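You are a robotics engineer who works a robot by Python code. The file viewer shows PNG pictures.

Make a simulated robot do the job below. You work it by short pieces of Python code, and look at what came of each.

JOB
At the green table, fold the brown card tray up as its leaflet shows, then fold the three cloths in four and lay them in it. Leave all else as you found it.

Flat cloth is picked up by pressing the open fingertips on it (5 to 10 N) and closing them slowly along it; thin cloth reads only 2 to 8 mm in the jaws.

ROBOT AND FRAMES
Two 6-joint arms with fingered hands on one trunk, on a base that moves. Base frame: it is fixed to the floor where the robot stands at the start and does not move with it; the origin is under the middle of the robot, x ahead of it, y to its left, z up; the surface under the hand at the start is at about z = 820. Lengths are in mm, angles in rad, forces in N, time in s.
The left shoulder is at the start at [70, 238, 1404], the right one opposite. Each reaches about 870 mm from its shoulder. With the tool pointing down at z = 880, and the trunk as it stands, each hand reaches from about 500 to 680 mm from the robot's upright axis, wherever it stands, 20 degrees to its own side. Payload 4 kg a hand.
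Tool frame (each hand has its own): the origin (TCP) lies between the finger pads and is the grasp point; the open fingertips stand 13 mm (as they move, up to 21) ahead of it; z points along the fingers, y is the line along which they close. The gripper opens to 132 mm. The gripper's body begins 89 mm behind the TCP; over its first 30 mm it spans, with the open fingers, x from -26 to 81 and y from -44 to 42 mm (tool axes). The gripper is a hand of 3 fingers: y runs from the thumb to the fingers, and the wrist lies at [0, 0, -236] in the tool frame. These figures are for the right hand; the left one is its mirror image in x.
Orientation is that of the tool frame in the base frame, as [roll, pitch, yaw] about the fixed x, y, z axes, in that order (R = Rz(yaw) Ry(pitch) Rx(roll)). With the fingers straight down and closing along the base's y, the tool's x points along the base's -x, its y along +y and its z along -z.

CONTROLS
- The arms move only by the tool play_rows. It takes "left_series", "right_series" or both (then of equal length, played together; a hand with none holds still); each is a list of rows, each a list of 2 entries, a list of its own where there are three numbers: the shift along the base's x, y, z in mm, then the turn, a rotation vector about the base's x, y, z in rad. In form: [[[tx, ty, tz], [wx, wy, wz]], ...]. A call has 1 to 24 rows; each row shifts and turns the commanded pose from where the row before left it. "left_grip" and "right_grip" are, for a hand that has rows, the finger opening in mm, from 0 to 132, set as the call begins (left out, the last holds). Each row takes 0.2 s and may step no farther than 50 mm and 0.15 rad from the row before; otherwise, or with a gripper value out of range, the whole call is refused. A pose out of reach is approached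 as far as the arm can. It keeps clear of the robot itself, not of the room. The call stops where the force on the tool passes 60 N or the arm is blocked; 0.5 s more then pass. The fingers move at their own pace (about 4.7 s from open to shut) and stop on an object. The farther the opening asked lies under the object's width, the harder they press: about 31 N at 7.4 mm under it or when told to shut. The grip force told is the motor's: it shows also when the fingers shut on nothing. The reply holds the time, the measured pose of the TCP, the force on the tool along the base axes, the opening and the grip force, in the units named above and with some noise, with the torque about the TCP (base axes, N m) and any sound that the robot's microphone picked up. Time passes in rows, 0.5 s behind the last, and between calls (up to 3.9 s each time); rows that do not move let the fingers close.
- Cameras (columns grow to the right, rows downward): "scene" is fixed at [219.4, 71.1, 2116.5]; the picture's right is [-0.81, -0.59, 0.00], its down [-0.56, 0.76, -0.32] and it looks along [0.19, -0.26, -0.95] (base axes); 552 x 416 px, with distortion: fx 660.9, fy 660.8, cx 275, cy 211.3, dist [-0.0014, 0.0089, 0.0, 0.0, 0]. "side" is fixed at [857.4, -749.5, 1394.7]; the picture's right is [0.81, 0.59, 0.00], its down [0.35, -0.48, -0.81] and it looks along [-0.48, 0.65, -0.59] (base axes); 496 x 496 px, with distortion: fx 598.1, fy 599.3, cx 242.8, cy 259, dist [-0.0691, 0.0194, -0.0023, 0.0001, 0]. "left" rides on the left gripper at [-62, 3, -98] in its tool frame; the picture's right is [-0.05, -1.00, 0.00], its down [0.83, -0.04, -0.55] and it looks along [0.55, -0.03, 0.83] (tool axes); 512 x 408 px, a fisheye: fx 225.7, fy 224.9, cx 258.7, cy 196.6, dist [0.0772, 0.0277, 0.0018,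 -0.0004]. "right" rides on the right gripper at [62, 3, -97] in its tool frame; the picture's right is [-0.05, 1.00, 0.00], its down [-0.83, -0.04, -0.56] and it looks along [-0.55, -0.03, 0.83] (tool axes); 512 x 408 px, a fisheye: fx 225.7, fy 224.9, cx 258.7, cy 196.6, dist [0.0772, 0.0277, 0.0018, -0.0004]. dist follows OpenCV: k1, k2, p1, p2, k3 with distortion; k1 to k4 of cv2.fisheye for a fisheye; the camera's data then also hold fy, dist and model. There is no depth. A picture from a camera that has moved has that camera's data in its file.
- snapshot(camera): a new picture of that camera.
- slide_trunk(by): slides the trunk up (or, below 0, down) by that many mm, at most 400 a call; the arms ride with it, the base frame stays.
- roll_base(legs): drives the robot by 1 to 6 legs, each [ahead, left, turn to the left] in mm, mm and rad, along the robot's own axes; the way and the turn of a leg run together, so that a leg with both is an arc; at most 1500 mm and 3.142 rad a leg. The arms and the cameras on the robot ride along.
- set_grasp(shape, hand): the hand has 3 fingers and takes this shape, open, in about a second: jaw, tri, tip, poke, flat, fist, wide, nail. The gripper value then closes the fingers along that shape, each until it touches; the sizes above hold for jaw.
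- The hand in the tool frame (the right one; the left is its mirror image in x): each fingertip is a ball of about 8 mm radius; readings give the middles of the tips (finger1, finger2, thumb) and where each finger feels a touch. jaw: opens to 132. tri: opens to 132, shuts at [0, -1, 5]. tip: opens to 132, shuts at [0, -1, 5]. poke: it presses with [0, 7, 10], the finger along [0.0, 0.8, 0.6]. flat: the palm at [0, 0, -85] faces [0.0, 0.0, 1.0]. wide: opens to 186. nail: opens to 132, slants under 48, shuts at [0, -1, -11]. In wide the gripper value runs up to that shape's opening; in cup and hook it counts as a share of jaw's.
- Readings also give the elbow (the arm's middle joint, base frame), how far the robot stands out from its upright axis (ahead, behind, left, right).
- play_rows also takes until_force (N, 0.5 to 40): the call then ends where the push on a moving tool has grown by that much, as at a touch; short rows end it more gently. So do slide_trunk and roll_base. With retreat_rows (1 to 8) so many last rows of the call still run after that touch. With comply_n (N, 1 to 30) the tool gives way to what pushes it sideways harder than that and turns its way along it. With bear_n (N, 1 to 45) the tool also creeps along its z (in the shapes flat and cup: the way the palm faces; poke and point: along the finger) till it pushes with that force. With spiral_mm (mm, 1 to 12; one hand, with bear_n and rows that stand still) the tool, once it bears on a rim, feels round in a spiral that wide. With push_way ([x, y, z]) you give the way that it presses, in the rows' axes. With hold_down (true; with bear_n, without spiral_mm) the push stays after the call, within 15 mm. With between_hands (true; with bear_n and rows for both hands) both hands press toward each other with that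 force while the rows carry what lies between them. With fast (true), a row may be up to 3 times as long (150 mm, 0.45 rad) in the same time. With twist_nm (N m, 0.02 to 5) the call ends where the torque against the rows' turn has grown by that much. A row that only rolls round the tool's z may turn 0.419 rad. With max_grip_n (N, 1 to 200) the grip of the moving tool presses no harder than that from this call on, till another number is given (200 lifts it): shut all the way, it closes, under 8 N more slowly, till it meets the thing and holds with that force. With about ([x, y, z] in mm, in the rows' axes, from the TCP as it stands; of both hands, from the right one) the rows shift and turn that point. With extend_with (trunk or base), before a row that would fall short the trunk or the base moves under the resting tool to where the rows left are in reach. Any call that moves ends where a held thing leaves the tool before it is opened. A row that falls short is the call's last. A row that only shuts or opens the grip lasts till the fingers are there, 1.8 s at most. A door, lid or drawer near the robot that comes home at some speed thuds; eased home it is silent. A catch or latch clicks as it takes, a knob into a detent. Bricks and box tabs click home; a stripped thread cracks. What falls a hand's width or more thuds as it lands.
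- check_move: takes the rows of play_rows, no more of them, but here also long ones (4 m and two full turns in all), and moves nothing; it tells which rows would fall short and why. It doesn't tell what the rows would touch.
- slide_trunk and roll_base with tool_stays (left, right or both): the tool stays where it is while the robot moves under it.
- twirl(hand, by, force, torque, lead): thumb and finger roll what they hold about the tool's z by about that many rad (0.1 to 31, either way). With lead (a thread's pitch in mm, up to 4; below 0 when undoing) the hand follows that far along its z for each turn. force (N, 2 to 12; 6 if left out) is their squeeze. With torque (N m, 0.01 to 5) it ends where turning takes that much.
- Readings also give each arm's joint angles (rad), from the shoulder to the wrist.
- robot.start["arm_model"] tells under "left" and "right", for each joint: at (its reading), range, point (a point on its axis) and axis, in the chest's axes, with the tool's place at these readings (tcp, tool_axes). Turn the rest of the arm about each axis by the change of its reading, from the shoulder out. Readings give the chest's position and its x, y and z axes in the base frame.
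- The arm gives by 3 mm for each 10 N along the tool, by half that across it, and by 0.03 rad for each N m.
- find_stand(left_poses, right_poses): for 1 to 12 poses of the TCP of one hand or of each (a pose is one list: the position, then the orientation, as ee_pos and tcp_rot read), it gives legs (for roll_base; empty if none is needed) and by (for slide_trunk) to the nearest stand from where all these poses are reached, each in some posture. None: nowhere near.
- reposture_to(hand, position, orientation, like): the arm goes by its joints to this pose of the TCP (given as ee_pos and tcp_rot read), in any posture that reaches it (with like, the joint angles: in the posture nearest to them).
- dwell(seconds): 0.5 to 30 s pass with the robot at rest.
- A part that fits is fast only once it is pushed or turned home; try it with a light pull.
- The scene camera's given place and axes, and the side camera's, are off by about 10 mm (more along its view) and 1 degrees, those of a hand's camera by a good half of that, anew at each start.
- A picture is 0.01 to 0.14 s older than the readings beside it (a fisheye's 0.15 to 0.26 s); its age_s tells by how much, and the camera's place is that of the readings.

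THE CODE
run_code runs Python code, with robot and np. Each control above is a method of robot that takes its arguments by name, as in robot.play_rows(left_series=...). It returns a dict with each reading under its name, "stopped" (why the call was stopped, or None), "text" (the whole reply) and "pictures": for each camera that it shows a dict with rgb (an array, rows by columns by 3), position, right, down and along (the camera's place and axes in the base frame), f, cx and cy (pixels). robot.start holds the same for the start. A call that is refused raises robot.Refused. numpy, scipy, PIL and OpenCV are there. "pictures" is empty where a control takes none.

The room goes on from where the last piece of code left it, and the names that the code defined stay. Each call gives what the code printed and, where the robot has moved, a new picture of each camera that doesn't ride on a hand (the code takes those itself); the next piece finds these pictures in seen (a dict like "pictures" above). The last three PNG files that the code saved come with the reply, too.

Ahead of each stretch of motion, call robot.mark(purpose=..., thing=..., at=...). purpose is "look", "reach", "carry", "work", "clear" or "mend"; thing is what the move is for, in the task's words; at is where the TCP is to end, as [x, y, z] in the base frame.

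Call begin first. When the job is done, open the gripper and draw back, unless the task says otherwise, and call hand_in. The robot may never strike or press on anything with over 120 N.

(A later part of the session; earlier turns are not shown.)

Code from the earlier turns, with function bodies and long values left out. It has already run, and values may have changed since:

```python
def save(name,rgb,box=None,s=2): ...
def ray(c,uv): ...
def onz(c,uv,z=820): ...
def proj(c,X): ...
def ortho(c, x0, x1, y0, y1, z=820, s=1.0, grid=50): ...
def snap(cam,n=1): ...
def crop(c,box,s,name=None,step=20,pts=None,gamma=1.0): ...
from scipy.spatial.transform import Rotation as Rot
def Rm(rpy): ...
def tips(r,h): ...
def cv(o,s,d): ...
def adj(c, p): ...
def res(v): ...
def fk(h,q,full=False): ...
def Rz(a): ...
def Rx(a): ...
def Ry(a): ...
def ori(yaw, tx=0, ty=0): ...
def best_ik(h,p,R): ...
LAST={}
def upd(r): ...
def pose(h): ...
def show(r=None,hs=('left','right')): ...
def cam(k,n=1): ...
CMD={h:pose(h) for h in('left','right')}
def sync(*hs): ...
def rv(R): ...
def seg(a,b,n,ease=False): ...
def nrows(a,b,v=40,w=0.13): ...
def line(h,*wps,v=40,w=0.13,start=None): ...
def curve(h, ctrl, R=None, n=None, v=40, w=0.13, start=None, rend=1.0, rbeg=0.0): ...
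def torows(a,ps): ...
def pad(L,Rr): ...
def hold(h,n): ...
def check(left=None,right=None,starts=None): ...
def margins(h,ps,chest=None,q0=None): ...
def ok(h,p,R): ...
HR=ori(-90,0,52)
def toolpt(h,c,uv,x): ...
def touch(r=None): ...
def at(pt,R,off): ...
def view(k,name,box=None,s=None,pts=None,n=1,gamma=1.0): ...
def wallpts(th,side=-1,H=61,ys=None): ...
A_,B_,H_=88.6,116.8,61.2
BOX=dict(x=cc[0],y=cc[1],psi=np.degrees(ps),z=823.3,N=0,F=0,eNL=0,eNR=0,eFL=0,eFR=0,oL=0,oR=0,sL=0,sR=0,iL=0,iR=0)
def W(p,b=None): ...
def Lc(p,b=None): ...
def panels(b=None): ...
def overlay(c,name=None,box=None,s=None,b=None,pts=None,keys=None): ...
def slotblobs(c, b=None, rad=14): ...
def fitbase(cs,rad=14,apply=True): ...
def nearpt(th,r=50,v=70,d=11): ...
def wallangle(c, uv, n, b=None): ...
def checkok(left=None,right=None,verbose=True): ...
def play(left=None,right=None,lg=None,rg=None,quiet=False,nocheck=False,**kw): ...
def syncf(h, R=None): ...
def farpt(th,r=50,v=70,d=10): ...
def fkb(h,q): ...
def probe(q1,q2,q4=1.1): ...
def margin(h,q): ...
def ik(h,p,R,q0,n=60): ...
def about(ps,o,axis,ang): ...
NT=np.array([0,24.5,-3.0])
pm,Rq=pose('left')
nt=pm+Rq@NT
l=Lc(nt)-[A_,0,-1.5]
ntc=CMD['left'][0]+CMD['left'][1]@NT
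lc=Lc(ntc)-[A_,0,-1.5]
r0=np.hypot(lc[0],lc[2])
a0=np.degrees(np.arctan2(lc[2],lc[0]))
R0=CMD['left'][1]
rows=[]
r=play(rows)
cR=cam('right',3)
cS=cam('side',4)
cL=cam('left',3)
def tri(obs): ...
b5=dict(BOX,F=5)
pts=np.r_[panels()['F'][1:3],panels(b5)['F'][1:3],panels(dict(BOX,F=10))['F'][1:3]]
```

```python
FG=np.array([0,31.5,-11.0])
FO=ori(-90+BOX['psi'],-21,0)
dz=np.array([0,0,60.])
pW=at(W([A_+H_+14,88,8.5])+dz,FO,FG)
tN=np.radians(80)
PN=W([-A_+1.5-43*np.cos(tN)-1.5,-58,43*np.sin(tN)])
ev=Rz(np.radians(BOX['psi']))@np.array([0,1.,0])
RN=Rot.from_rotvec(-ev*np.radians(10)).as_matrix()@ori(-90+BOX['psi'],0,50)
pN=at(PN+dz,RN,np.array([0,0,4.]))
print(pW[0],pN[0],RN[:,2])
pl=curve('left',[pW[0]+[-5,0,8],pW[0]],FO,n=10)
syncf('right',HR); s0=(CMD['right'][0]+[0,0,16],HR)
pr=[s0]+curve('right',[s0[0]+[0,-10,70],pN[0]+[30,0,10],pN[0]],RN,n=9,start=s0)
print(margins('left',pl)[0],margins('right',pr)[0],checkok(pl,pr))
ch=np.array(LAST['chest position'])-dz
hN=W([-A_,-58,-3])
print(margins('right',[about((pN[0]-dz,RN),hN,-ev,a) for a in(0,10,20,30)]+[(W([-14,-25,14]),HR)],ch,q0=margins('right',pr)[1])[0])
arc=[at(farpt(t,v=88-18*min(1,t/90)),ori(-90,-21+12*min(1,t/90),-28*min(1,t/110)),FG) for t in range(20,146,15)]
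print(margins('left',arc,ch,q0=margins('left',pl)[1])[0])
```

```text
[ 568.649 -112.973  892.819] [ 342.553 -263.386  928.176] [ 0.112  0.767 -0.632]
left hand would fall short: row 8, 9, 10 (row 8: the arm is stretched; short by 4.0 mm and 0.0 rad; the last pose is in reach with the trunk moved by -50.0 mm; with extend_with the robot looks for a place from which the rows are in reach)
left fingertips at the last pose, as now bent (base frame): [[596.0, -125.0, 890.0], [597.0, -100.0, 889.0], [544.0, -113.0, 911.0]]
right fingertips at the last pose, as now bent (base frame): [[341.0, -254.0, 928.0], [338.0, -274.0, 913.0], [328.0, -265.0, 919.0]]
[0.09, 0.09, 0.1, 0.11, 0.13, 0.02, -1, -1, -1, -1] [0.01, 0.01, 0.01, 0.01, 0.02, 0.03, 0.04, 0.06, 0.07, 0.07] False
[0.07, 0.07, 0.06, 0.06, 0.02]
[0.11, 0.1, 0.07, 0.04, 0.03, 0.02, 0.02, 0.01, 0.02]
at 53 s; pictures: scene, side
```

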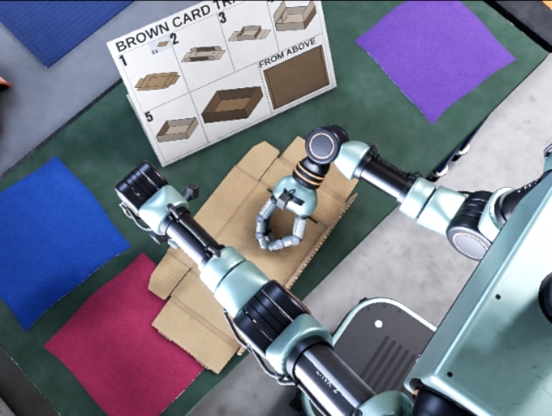

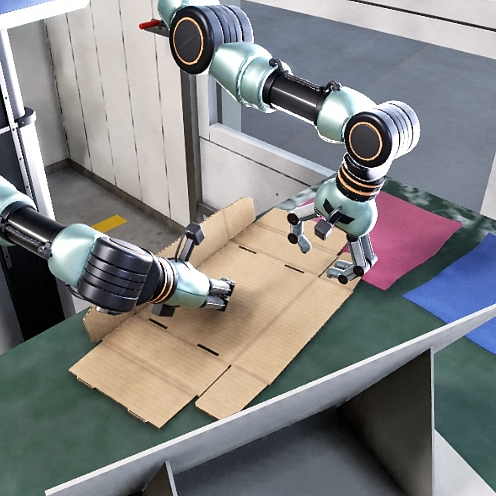

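```python
for dx,dzz in((0,85),(0,100),(15,60),(25,45),(20,60)):
    ch=np.array(LAST['chest position'])+[dx,0,-dzz]
    wait=at(W([A_+H_+14,88,8.5]),FO,FG)
    a=margins('left',[wait]+arc,ch,q0=np.array([0.9,-0.1,0,0.7,0,-1.7,0]))[0]
    b=margins('right',[about((pN[0]-dz,RN),hN,-ev,a) for a in(0,10,20,30)]+[(W([-14,-25,14]),HR)],ch,q0=margins('right',pr)[1])[0]
    print(dx,dzz,a,b,checkok([(wait[0]-[dx,0,-dzz],FO)],verbose=False))
```

```text
0 85 [-1, 0.09, 0.04, -1, -1, -1, -1, -1, -1, -1] [0.07, 0.05, 0.05, 0.05, 0.01] False
0 100 [-1, 0.04, -1, -1, -1, -1, -1, -1, -1, -1] [0.06, 0.05, 0.04, 0.04, 0.0] False
15 60 [-1, 0.08, 0.06, 0.03, 0.0, -1, -1, 0.0, -1, -1] [0.07, 0.06, 0.06, 0.06, 0.01] False
25 45 [-0.01, 0.06, 0.06, 0.05, 0.02, 0.02, 0.02, 0.03, 0.02, 0.03] [0.07, 0.06, 0.06, 0.06, 0.01] True
20 60 [0.04, 0.07, 0.05, 0.01, -1, -1, -1, -1, -1, -1] [0.07, 0.06, 0.05, 0.06, 0.01] True
at 53 s; pictures: scene, side
```

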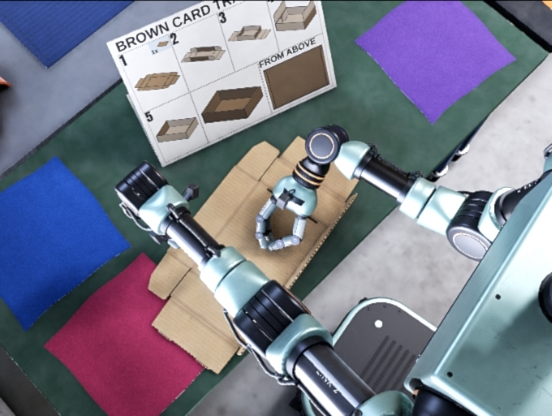

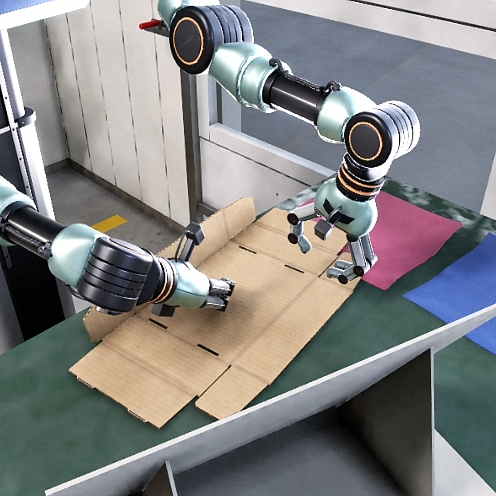

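```python
ch=np.array(LAST['chest position'])+[42,0,0]
arc=[at(farpt(t,v=88-18*min(1,t/90)),ori(-90,-21+8*min(1,t/90),-29*min(1,t/110)),FG) for t in range(20,146,15)]
print(margins('left',[wait]+arc,ch,q0=np.array([0.9,-0.1,0,0.7,0,-1.7,0]))[0])
print(margins('right',[pN]+[about((pN[0]-dz,RN),hN,-ev,a) for a in(0,10,20,30)]+[(W([-14,-30,14]),ori(-90,0,55))],ch,q0=margins('right',pr)[1])[0])
s0=(CMD['right'][0]+[0,0,16],HR)
pr=[s0]+curve('right',[s0[0]+[0,-15,85],pN[0]+[30,0,15],pN[0]],RN,n=9,start=s0)
pl=line('left',(CMD['left'][0]+[-10,-2,-4],FO),v=3)
robot.mark(purpose='mend',thing='card tray: take the near wall to tip the blank, as the far wall slipped off the nails',at=[float(x) for x in pN[0]-dz])
r=play(pl,pr,lg=48,rg=36)
r=upd(robot.roll_base(legs=[[42,0,0]],tool_stays='right')); show(r); print(r['chest position']); sync()
print(r['left_fingertips'],r['right_fingertips'])
cR=cam('right'); cL=cam('left'); fitbase([cR,cL,cam('side'),cam('scene')])
overlay(cR,'a.png');overlay(cL,'b.png');
```

```text
[-1, 0.06, 0.05, 0.05, 0.04, 0.04, 0.04, 0.07, 0.07, 0.06]
[0.06, 0.08, 0.07, 0.08, 0.08, 0.06]
t 55.9 stopped: None
  left [ 526.7 -113.   866.5] [-2.759  0.     1.58 ] F [ 0.3 -0.4  0.2] T [ 0.06  0.03 -0.03] gap 48.6 0.0
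  right [ 340.  -266.3  922.7] [ 2.876 -0.853  1.773] F [-0.4  0.3  0. ] T [-0.04 -0.04 -0.06] gap 34.4 0.0
  > left joints allow a turn about the tool's z of: [3.142, -2.793]
  > right joints allow a turn about the tool's z of: [2.967, -2.967]
t 57.5 stopped: None
  left [ 567.1 -113.2  866.8] [-2.759  0.     1.58 ] F [ 0.  -0.7 -0.1] T [ 0.11 -0.01 -0.04] gap 48.6 0.0
  right [ 338.1 -266.7  923. ] [ 2.873 -0.853  1.775] F [-0.6  0.3 -0.1] T [-0.02 -0.06 -0.09] gap 34.4 0.0
[28.5, -223.7, 1343.3]
[[-12.1, 31.6, -11.0], [12.6, 32.4, -11.0], [0.4, -32.3, -11.7]] [[11.5, 25.9, 5.2], [-11.4, 26.9, 6.6], [0.1, -27.5, 3.7]]
slot-1L [-44.1 111.5   0. ] slot1L [ 48.8 111.9   0. ] slot-1R [ -44.5 -113.     0. ] slot-1L [-41.9 110.2   0. ] slot1L [ 48.7 110.4   0. ] slot-1L [-45.1 113.    0. ] slot1L [ 47.2 113.6   0. ] slot-1R [ -45.  -111.7    0. ] slot1R [  47.4 -111.3    0. ] slot1R [  48.6 -110.9    0. ] 
fit [ 440.624 -201.746    0.263] rms 1.08700436846904
at 58 s; pictures: scene, side, a.png, b.png
```

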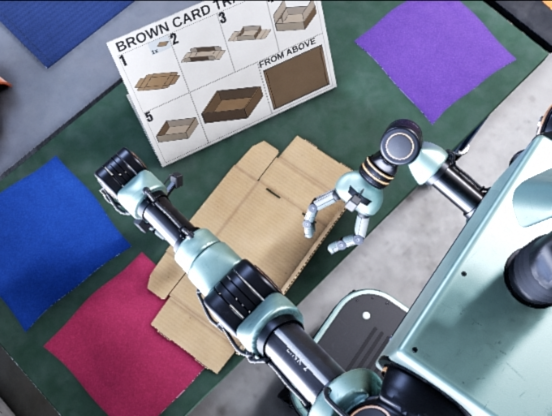

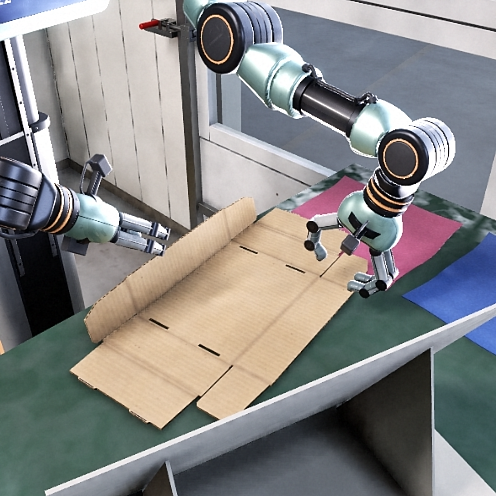

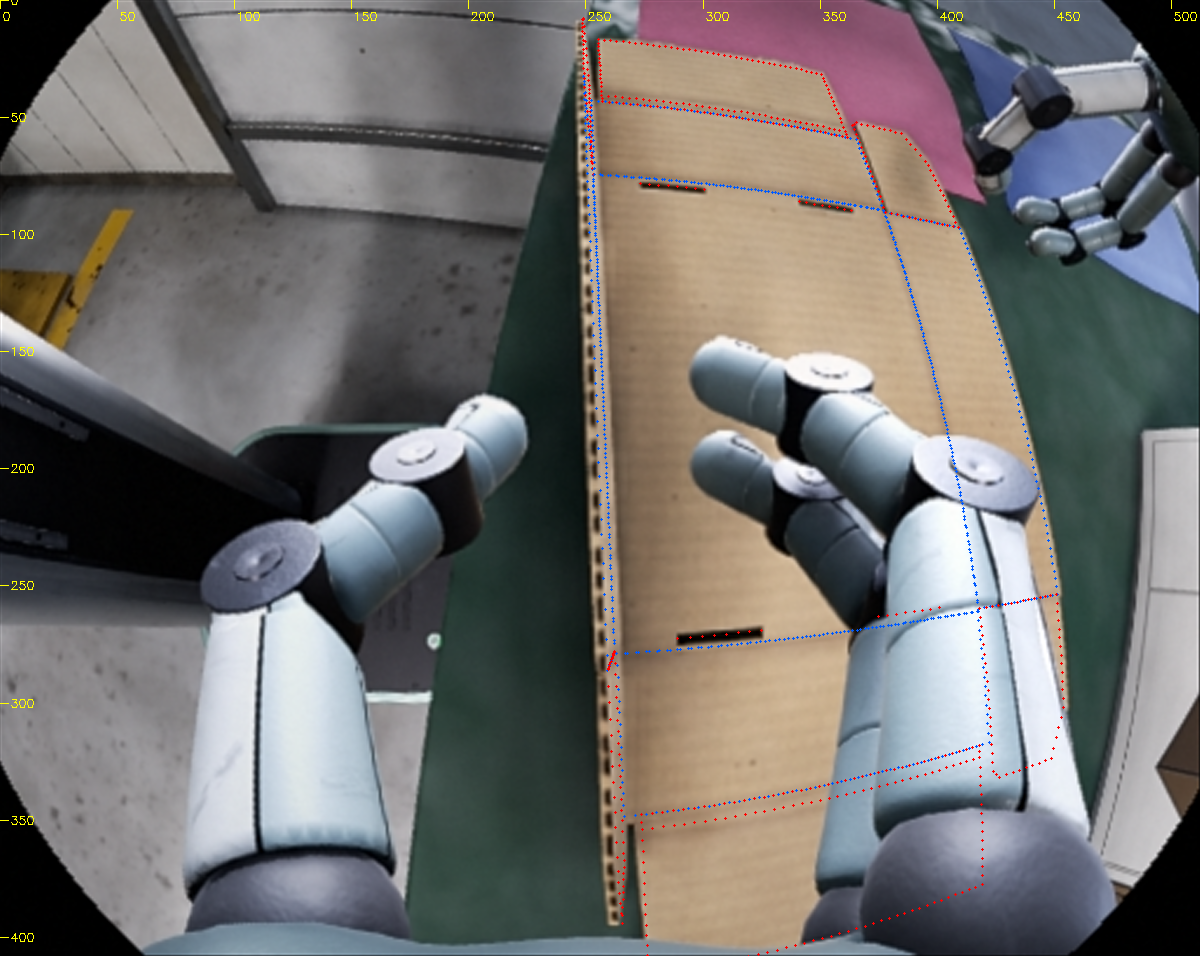

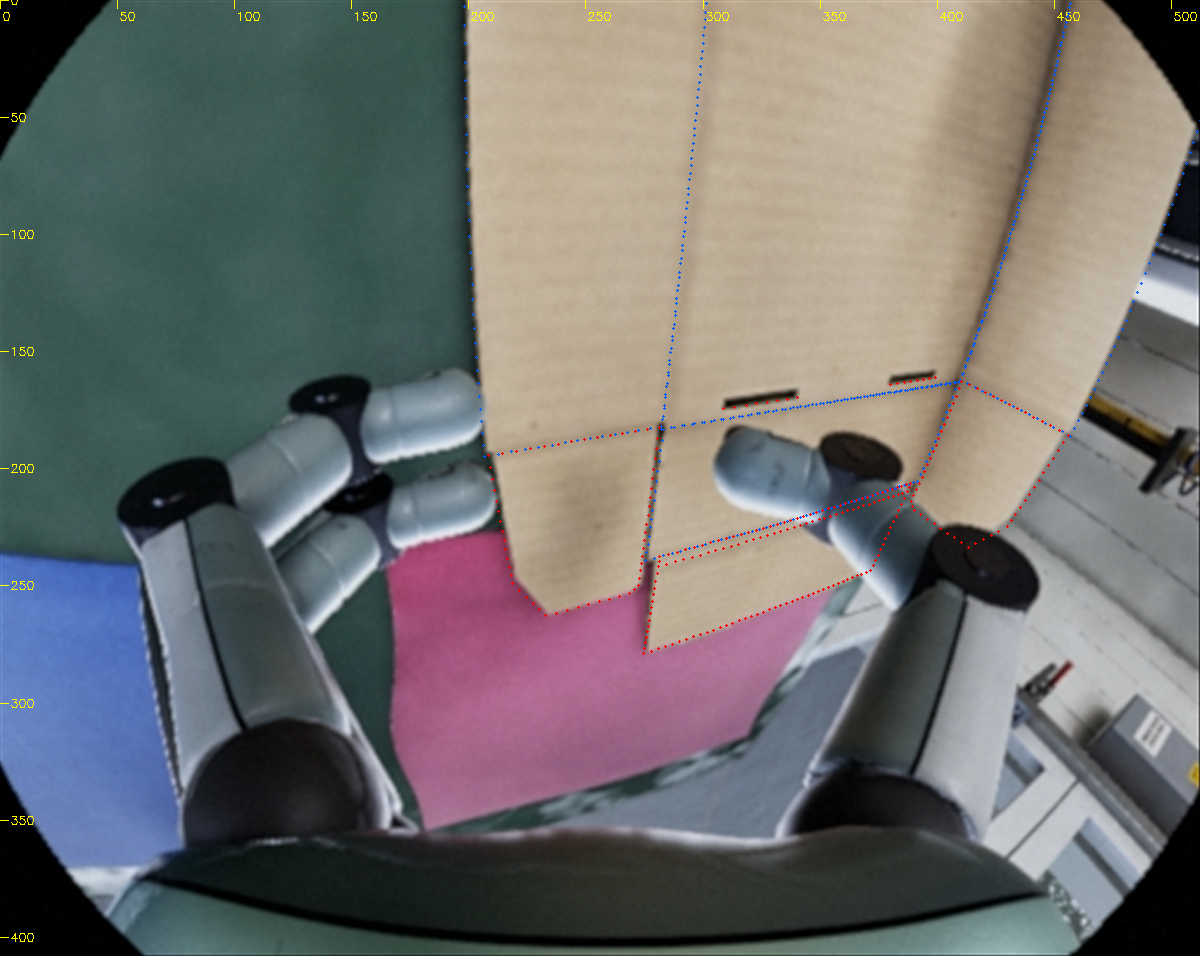

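```python
wait=at(W([A_+H_+13,90,8.0]),FO,FG)
PN=W([-A_-43*np.cos(tN),-58,43*np.sin(tN)-1]); pN=at(PN,RN,np.array([0,-0.5,4.]))
pl=line('left',wait,v=9); pr=line('right',pN,v=13)
r=play(pl,pr); print(tips(r,'left'))
r=play(None,hold('right',8),rg=0,max_grip_n=7)
print(r['right_fingertips'])
cR=cam('right'); overlay(cR,'a.png');
```

```text
t 58.8 stopped: None
  left [ 569.6 -111.2  832.4] [-2.775 -0.005  1.58 ] F [ 0.3 -0.1  0.2] T [ 0.02  0.02 -0.02] gap 48.6 0.0
  right [ 345.7 -263.2  867.7] [ 2.876 -0.855  1.775] F [-0.4  0.1  0. ] T [-0.01 -0.04 -0.06] gap 34.4 0.1
  > left joints allow a turn about the tool's z of: [0.0, -0.349]
  > right joints allow a turn about the tool's z of: [3.142, -2.793]
[[ 603.153 -122.986  831.282]
 [ 603.672  -98.279  831.119]
 [ 543.638 -111.151  854.902]]
t 62.0 stopped: None
  right [ 345.3 -263.4  866.9] [ 2.875 -0.853  1.775] F [-0.5  0.   0. ] T [-0.04 -0.08 -0.06] gap 0.0 6.8
  > right_touch: [[11.6, 1.9, 5.3], [-11.8, 2.9, 7.0], [0.5, -0.7, 3.8]]
  > right joints allow a turn about the tool's z of: [3.142, -2.793]
[[11.1, 7.9, 6.1], [-12.0, 9.0, 6.6], [0.2, -7.5, 5.0]]
at 62 s; pictures: scene, side, a.png
```

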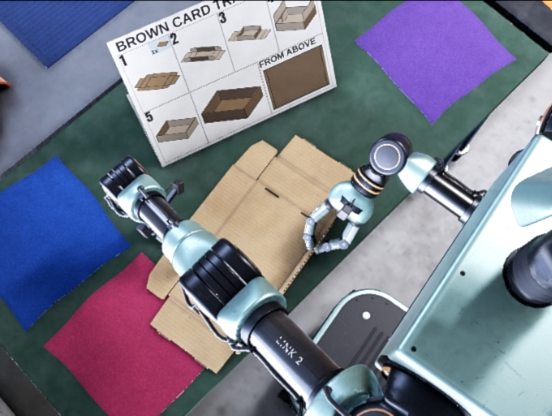

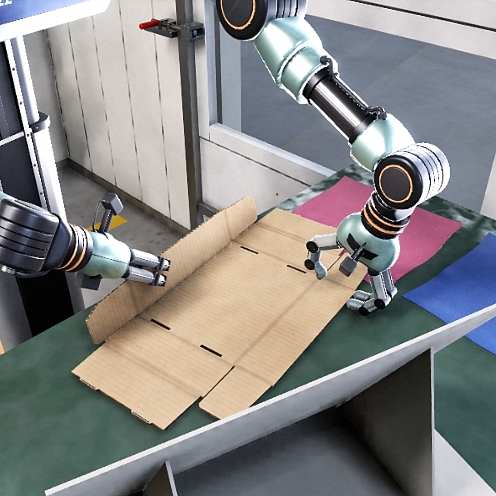

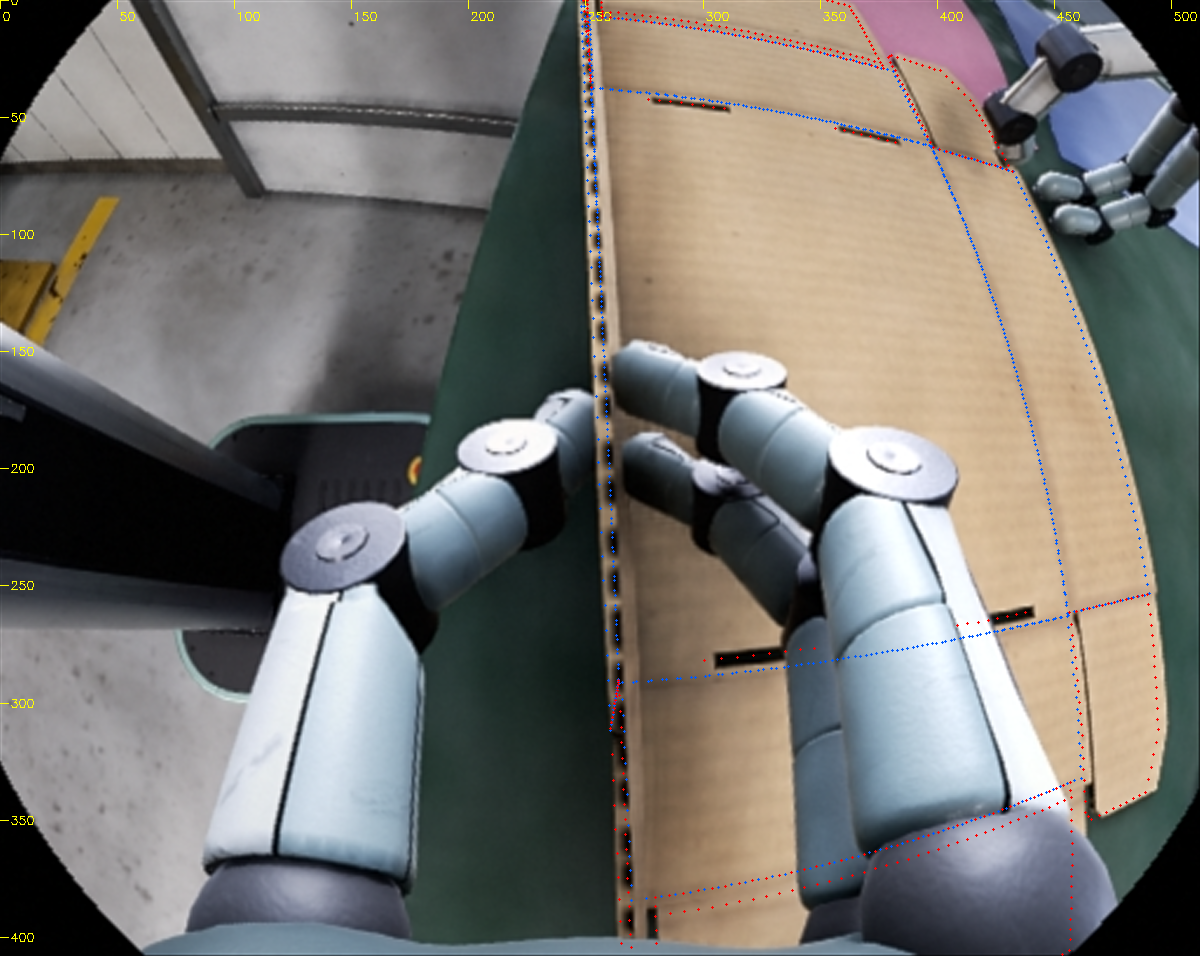

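```python
ev=Rz(np.radians(BOX['psi']))@np.array([0,1.,0]); hN=W([-A_,-58,-3])
base0=CMD['right']
def rock(a,dn=1.5):
    q=about(base0,hN,-ev,a); return (q[0]-[0,0,dn],q[1])
robot.mark(purpose='work',thing='card tray: tip the blank so that the far wall lifts',at=[float(x) for x in rock(24)[0]])
r=play(None,[rock(a) for a in(2,7,12,17,21,24)])
cR=cam('right'); cL=cam('left'); overlay(cR,'a.png'); overlay(cL,'b.png'); cS=cam('side',2); overlay(cS,'c.png',(50,180,410,440)); show(r,['left'])
```

```text
t 63.7 stopped: None
  right [ 327.7 -263.5  858.8] [ 2.328 -0.682  2.163] F [-0.9  0.7  2.7] T [ 0.03 -0.09 -0.1 ] gap 0.0 6.9
  > right_touch: [[11.6, 2.8, 5.1], [-12.3, 3.0, 6.1], [-0.5, 0.4, 3.9]]
  > right joints allow a turn about the tool's z of: [3.665, -2.269]
t 63.7 stopped: None
  left [ 568.8 -110.9  832.4] [-2.775 -0.005  1.579] F [ 0.4 -0.3  0.1] T [ 0.05  0.04 -0.02] gap 48.6 0.0
  > right_touch: [[11.6, 2.8, 5.1], [-12.3, 3.0, 6.1], [-0.5, 0.4, 3.9]]
  > right joints allow a turn about the tool's z of: [3.665, -2.269]
at 64 s; pictures: scene, side, a.png, b.png, c.png
```

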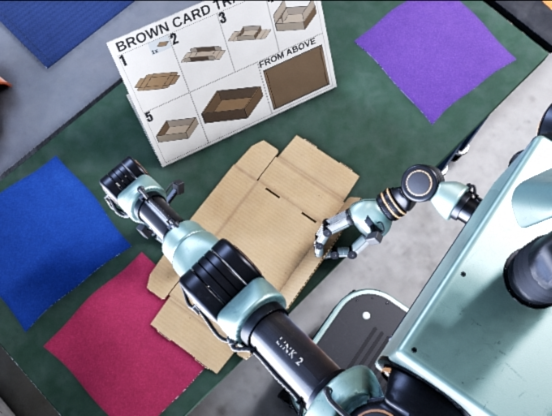

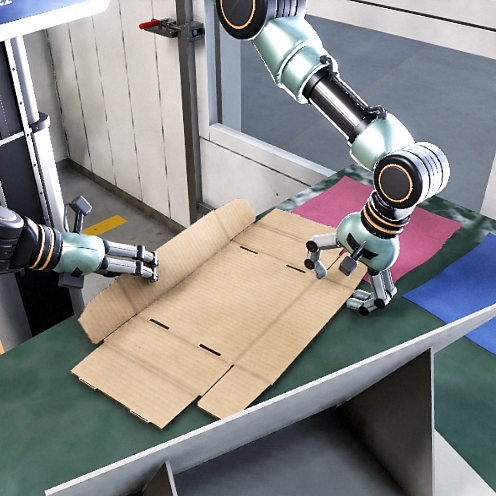

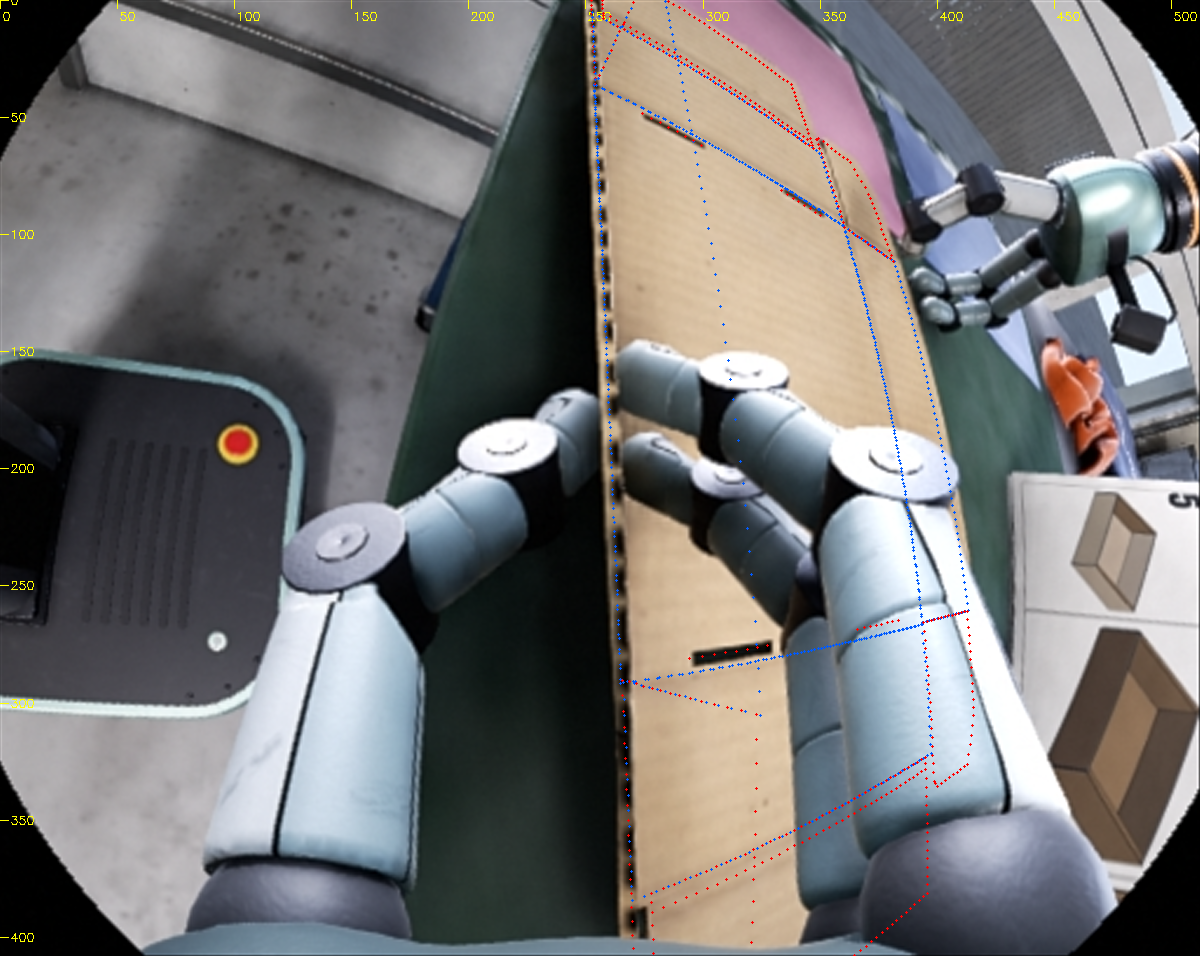

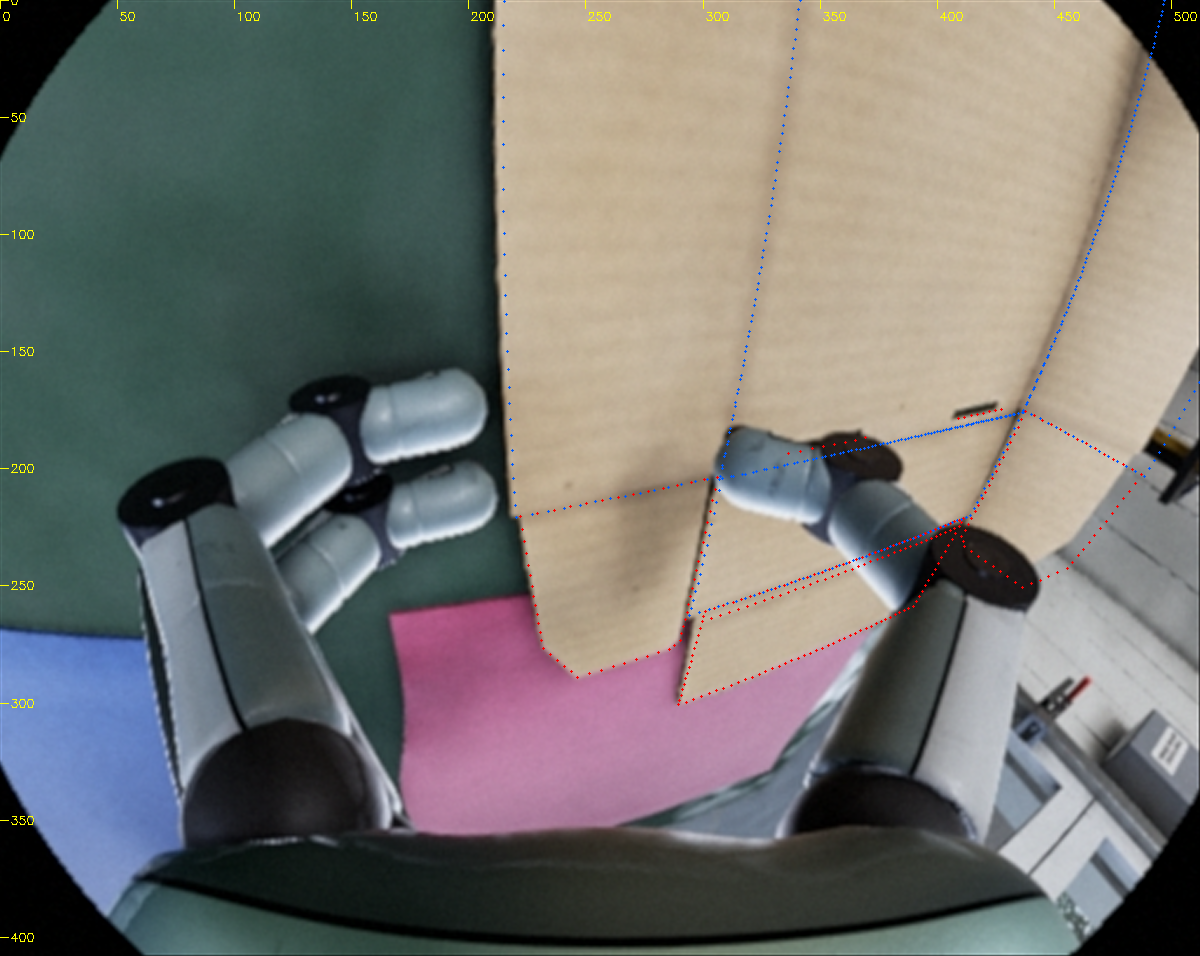

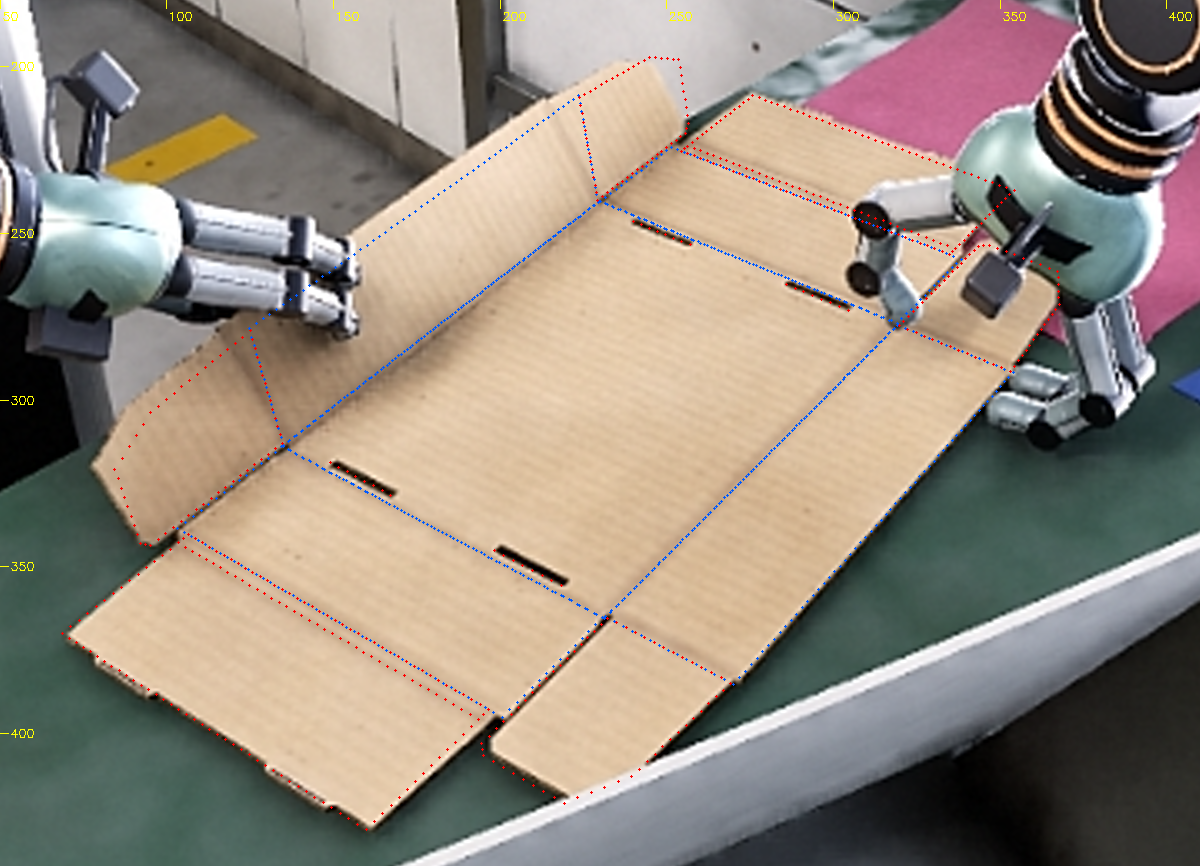

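```python
HL=ori(-90+BOX['psi'],-26,-10)
F6=np.array([12,11,-11.])
tgt=at(W([A_+25,62,11]),HL,F6)
pl=curve('left',[CMD['left'][0]+[0,0,16],tgt[0]+[0,0,16],tgt[0]],HL,n=9)
pr=[rock(a) for a in(20,16,12,8,4,0,-3,-6,-8)]
print(margins('left',pl)[0],checkok(pl,pr))
hF=W([A_,-58,-1.5])
def swing(a,rel=0): return about(rock(-8,0),hF,ev,a)
sw=[swing(a) for a in range(6,73,6)]
print(margins('right',pr+sw)[0],sw[-1][0],sw[-1][0]-236*sw[-1][1][:,2])
print(checkok(pl[-1:]*len(sw),sw))
```

```text
[-1, 0.01, 0.09, 0.11, 0.1, 0.09, 0.09, 0.09, 0.03] True
[0.08, 0.07, 0.07, 0.08, 0.08, 0.08, 0.08, 0.09, 0.09, 0.09, 0.09, 0.09, 0.02, -1, -1, -1, -1, -1, -1, -1, -1] [ 518.279 -262.455 1005.341] [ 661.332 -442.62  1057.993]
right hand would fall short: row 5, 6, 7, 8, 9, 10, 11, 12 (row 5: joint 5 at its end (1 is at the shoulder); short by 8.0 mm and 0.035 rad; no clear posture reaches the last pose from here; it does with the base 212.0 mm ahead and 212.0 to the left and the trunk moved by -150.0; it does with the tool turned by [-0.07, -0.122, -0.227] rad about the base axes; with extend_with the robot looks for a place from which the rows are in reach)
left fingertips at the last pose, as now bent (base frame): [[574.0, -164.0, 829.0], [574.0, -140.0, 825.0], [516.0, -150.0, 856.0]]
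right fingertips at the last pose, as now bent (base frame): [[528.0, -250.0, 999.0], [511.0, -265.0, 992.0], [515.0, -259.0, 1011.0]]
False
at 64 s; pictures: scene, side
```

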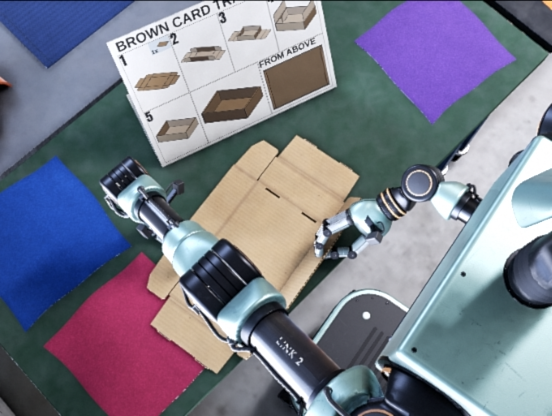

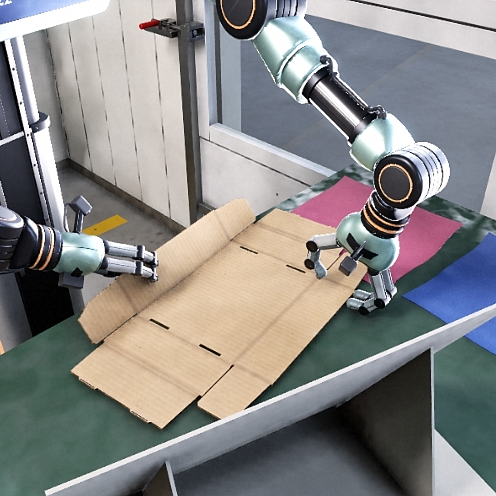

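```python
PC=np.array([0,0.5,5.])
def swing(a,piv=0,slip=0,rk=24):
    p,R=about(rock(rk,0),hF,ev,a); c=p+R@PC
    R2=R@Ry(np.radians(slip))@Rx(np.radians(piv))
    return at(c,R2,PC)
for piv in(-25,0,25):
  for slip in(-15,0,15,25):
    sw=[swing(a,piv*min(1,a/50),slip*min(1,a/50)) for a in range(6,79,6)]
    print(piv,slip,margins('right',sw)[0],(sw[-2][0]-236*sw[-2][1][:,2]).round())
print(sw[-2][0])
```

```text
-25 -15 [0.04, -0.02, -0.09, -0.17, -0.25, -1, -1, -1, -1, -1, -1, -1, -1] [ 531. -384. 1228.]
-25 0 [0.07, 0.05, 0.03, 0.01, -0.01, -0.03, -0.05, -0.07, -0.05, -0.02, 0.02, -1, -1] [ 507. -426. 1198.]
-25 15 [0.09, 0.11, 0.13, 0.14, 0.15, 0.15, 0.15, 0.14, 0.14, 0.14, 0.15, 0.15, 0.16] [ 478. -457. 1160.]
-25 25 [0.11, 0.14, 0.17, 0.19, 0.21, 0.22, 0.22, 0.22, 0.21, 0.21, 0.21, 0.2, 0.2] [ 456. -470. 1131.]
0 -15 [0.04, -0.01, -0.06, -0.1, -0.12, -1, -1, -1, -1, -1, -1, -1, -1] [ 623. -396. 1180.]
0 0 [0.07, 0.06, 0.06, 0.06, 0.06, 0.07, 0.04, -1, -1, -1, -1, -1, -1] [ 597. -443. 1147.]
0 15 [0.09, 0.12, 0.14, 0.17, 0.19, 0.2, 0.22, 0.22, 0.18, 0.14, 0.11, 0.09, 0.08] [ 564. -477. 1105.]
0 25 [0.11, 0.15, 0.18, 0.21, 0.24, 0.25, 0.26, 0.27, 0.27, 0.26, 0.25, 0.23, 0.21] [ 540. -491. 1074.]
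25 -15 [0.03, -0.01, -0.04, -0.06, -1, -1, -1, -1, -1, -1, -1, -1, -1] [ 692. -383. 1104.]
25 0 [0.07, 0.06, 0.06, 0.06, -1, -1, -1, -1, -1, -1, -1, -1, -1] [ 668. -426. 1073.]
25 15 [0.09, 0.11, 0.13, 0.15, 0.07, -1, -1, -1, -1, -1, -1, -1, -1] [ 639. -456. 1035.]
25 25 [0.11, 0.14, 0.17, 0.19, 0.13, 0.05, -1, -1, -1, -1, -1, -1, -1] [ 617. -469. 1007.]
[ 503.74  -263.274 1023.922]
at 64 s; pictures: none, as the robot has not moved
```

```python
sw=[swing(a,-18*min(1,a/45),9*min(1,a/45)) for a in range(5,74,5)]
print(margins('right',sw)[0],checkok(None,sw))
robot.mark(purpose='reach',thing='far long wall of the card tray (pin it flat)',at=[float(x) for x in tgt[0]])
r=play(pl,None,lg=8)
print(r['left_fingertips'],Lc(tips(r,'left')))
r=play(hold('left',8),None,bear_n=22,push_way=[0,0,-1],hold_down=True)
print(r['left_fingertips'],Lc(tips(r,'left')))
cR=cam('right'); cL=cam('left'); fitbase([cR,cL,cam('side')]); BOX['N']=56; overlay(cL,'b.png'); cS=cam('side',2); overlay(cS,'c.png',(50,180,410,440));
```

```text
[0.08, 0.09, 0.1, 0.11, 0.11, 0.12, 0.13, 0.13, 0.13, 0.13, 0.14, 0.14, 0.15, 0.13] True
t 65.9 stopped: None
  left [ 541.7 -152.1  832.2] [-2.693  0.148  1.607] F [1.  0.6 4.9] T [ 0.11 -0.17 -0.01] gap 8.0 0.2
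  > left_touch: [-, [11.6, 35.9, -8.2], -]
  > right_touch: [[11.0, 3.0, 4.0], [-11.3, 2.5, 6.0], [0.3, 0.3, 4.2]]
  > left joints allow a turn about the tool's z of: [3.142, -2.793]
[[-11.4, 12.2, -10.6], [11.9, 10.6, -11.2], [-0.2, -13.4, -12.3]] [[117.222  39.032  14.795]
 [115.307  62.211  12.58 ]
 [ 94.494  51.261  25.639]]
t 67.0 stopped: None
  left [ 545.4 -152.6  828.8] [-2.709  0.148  1.609] F [-0.9  1.4 18.3] T [ 0.26 -0.58  0.03] gap 7.4 0.1
  > left_touch: [[-10.2, 36.2, -8.6], [12.4, 32.2, -9.9], -]
  > left hand out of reach, approached as far as the arm can: row 3 (row 3: the arm is stretched; short by 0.0 mm and 0.0 rad)
  > right_touch: [[11.0, 1.9, 5.2], [-12.0, 2.9, 6.2], [0.5, 0.5, 5.2]]
  > left joints allow a turn about the tool's z of: [0.175, 0.0]
[[-11.3, 11.0, -11.9], [12.1, 7.1, -14.0], [-0.2, -13.4, -12.3]] [[120.313  38.91   13.291]
 [116.858  62.474  13.343]
 [ 97.919  50.705  22.131]]
slot-1L [-45.6 110.9   0. ] slot1L [ 46.  111.9   0. ] slot-1R [ -44.8 -113.     0. ] slot1L [ 50.9 108.9   0. ] slot-1L [-47.1 112.2   0. ] slot-1R [ -44.4 -111.9    0. ] slot1R [  46.2 -111.1    0. ] 
fit [ 441.319 -202.145    0.429] rms 1.6160423414047846
at 67 s; pictures: scene, side, b.png, c.png
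```

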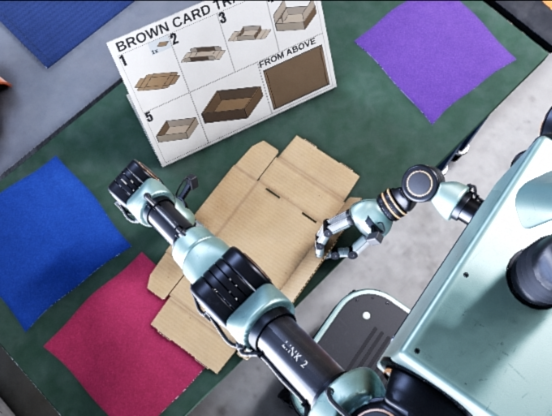

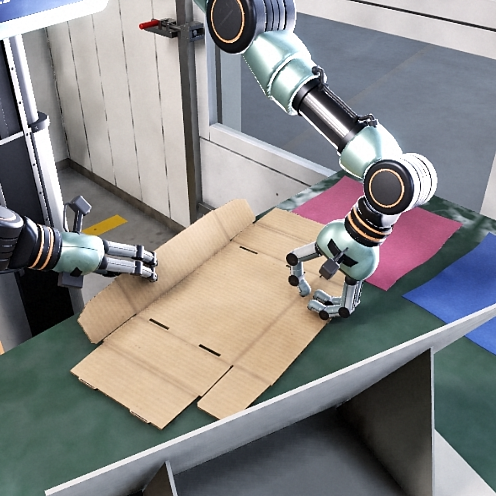

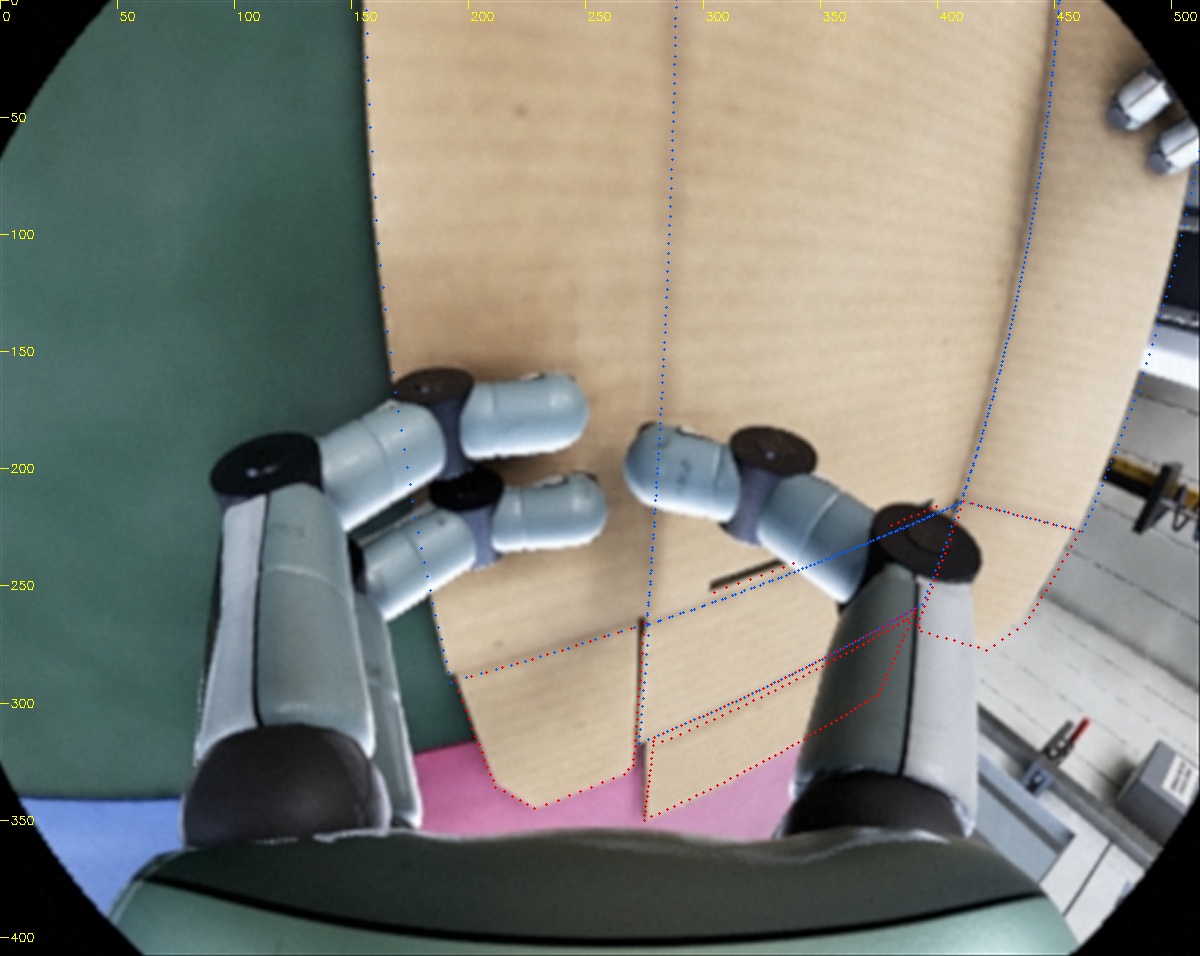

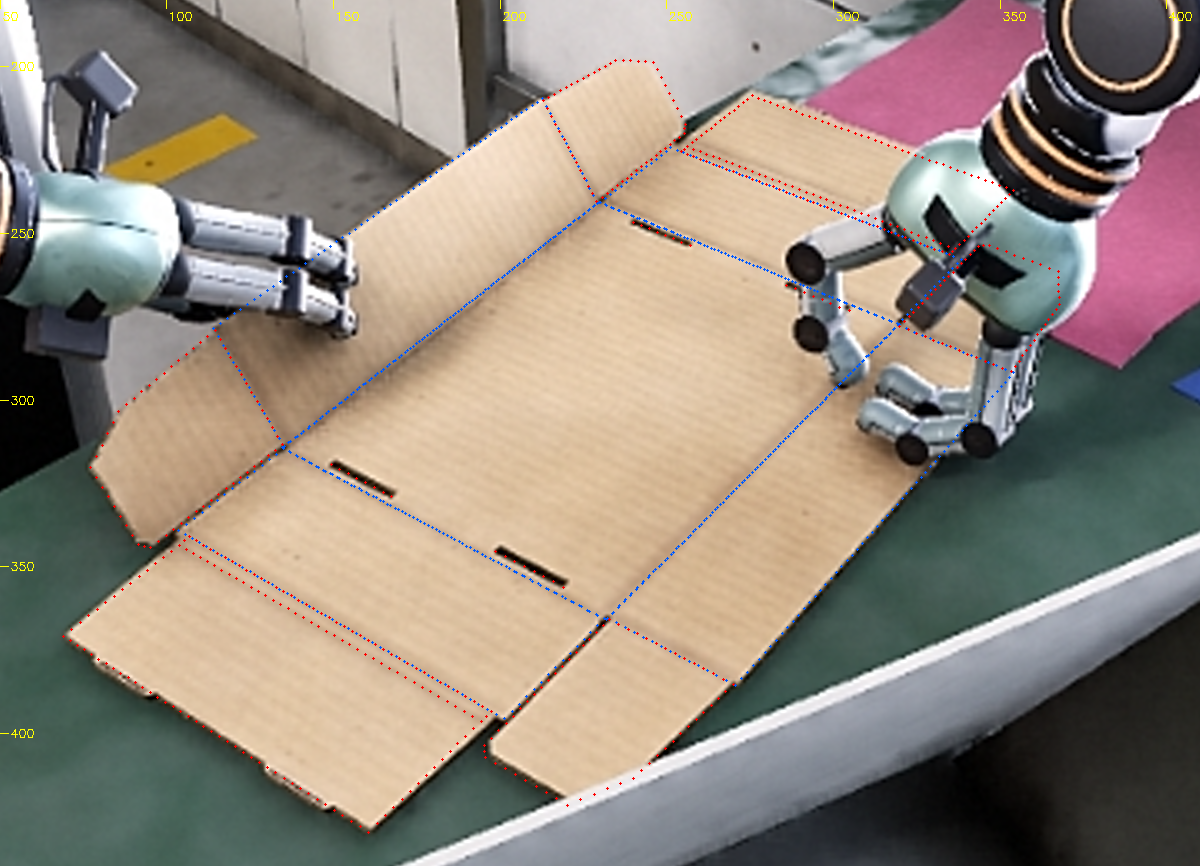

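```python
syncf('left',HL)
HL0=ori(BOX['psi'],-17,-9)
Ff=np.array([-12,11,-11.])
print((HL0@np.array([[-12,11,-11],[12,11,-11],[0,-13,-12]]).T).T)
tgt=at(W([A_+28,62,13]),HL0,Ff)
s0=(CMD['left'][0]+[-6,0,16],ori(-90,-23,-10))
pl=[s0]+curve('left',[tgt[0]+[0,0,14],tgt[0]],HL0,n=11,start=s0)
print(margins('left',pl)[0])
robot.mark(purpose='mend',thing='far long wall of the card tray (pin it nearer the crease)',at=[float(x) for x in tgt[0]])
r=play(pl,None)
sync('left'); CMD['left']=(CMD['left'][0],HL0); print(Lc(tips(r,'left')))
r=play(hold('left',9),None,bear_n=24,push_way=[0,0,-1],hold_down=True)
print(r['left_fingertips'],Lc(tips(r,'left')))
cR=cam('right'); cL=cam('left'); fitbase([cR,cL,cam('side')]); overlay(cL,'b.png'); cS=cam('side',2); overlay(cS,'c.png',(50,180,410,440));
```

```text
[[ 14.338  12.344   5.295]
 [ -8.626  12.7    12.26 ]
 [  3.851 -11.055  13.265]]
[0.06, 0.06, 0.06, 0.06, 0.05, 0.05, 0.04, 0.04, 0.03, 0.03, 0.02, 0.02]
t 70.1 stopped: None
  left [ 539.  -150.9  829.4] [-2.99  -0.297  3.128] F [ 0.2 -0.3  0.1] T [ 0.05  0.01 -0.02] gap 9.7 0.1
  > right_touch: [[10.7, 1.8, 4.5], [-12.7, 2.9, 6.2], [0.4, 0.1, 5.8]]
  > left joints allow a turn about the tool's z of: [4.712, -1.222]
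[[112.424  63.211  11.136]
 [ 89.262  64.535  18.416]
 [101.766  38.434  19.712]]
t 72.4 stopped: None
  left [ 538.9 -149.9  823.8] [-2.999 -0.279  3.133] F [-8.2  3.7 27.1] T [ 0.37 -0.44  0.15] gap 8.3 0.0
  > left_touch: [[-16.0, 12.3, -4.6], -, -]
  > right_touch: [[9.9, 2.0, 5.6], [-12.4, 3.4, 7.8], [0.1, -0.4, 6.0]]
  > left joints allow a turn about the tool's z of: [4.712, -1.222]
[[-12.3, 10.1, -13.5], [12.3, 12.3, -11.1], [0.0, -13.4, -11.5]] [[113.269  63.184   8.579]
 [ 88.913  65.412  12.769]
 [101.442  39.825  13.274]]
slot-1L [-45.  112.5   0. ] slot1L [ 48.3 112.5   0. ] slot-1R [ -45.7 -112.6    0. ] slot-1L [-41.5 112.7   0. ] slot1R [  47.1 -108.2    0. ] slot-1L [-46.  113.3   0. ] slot1L [ 43.5 113.2   0. ] slot-1R [ -47.3 -110.9    0. ] slot1R [  45.2 -110.9    0. ] 
fit [ 441.745 -201.319    0.261] rms 1.629465473536457
at 72 s; pictures: scene, side, b.png, c.png
```

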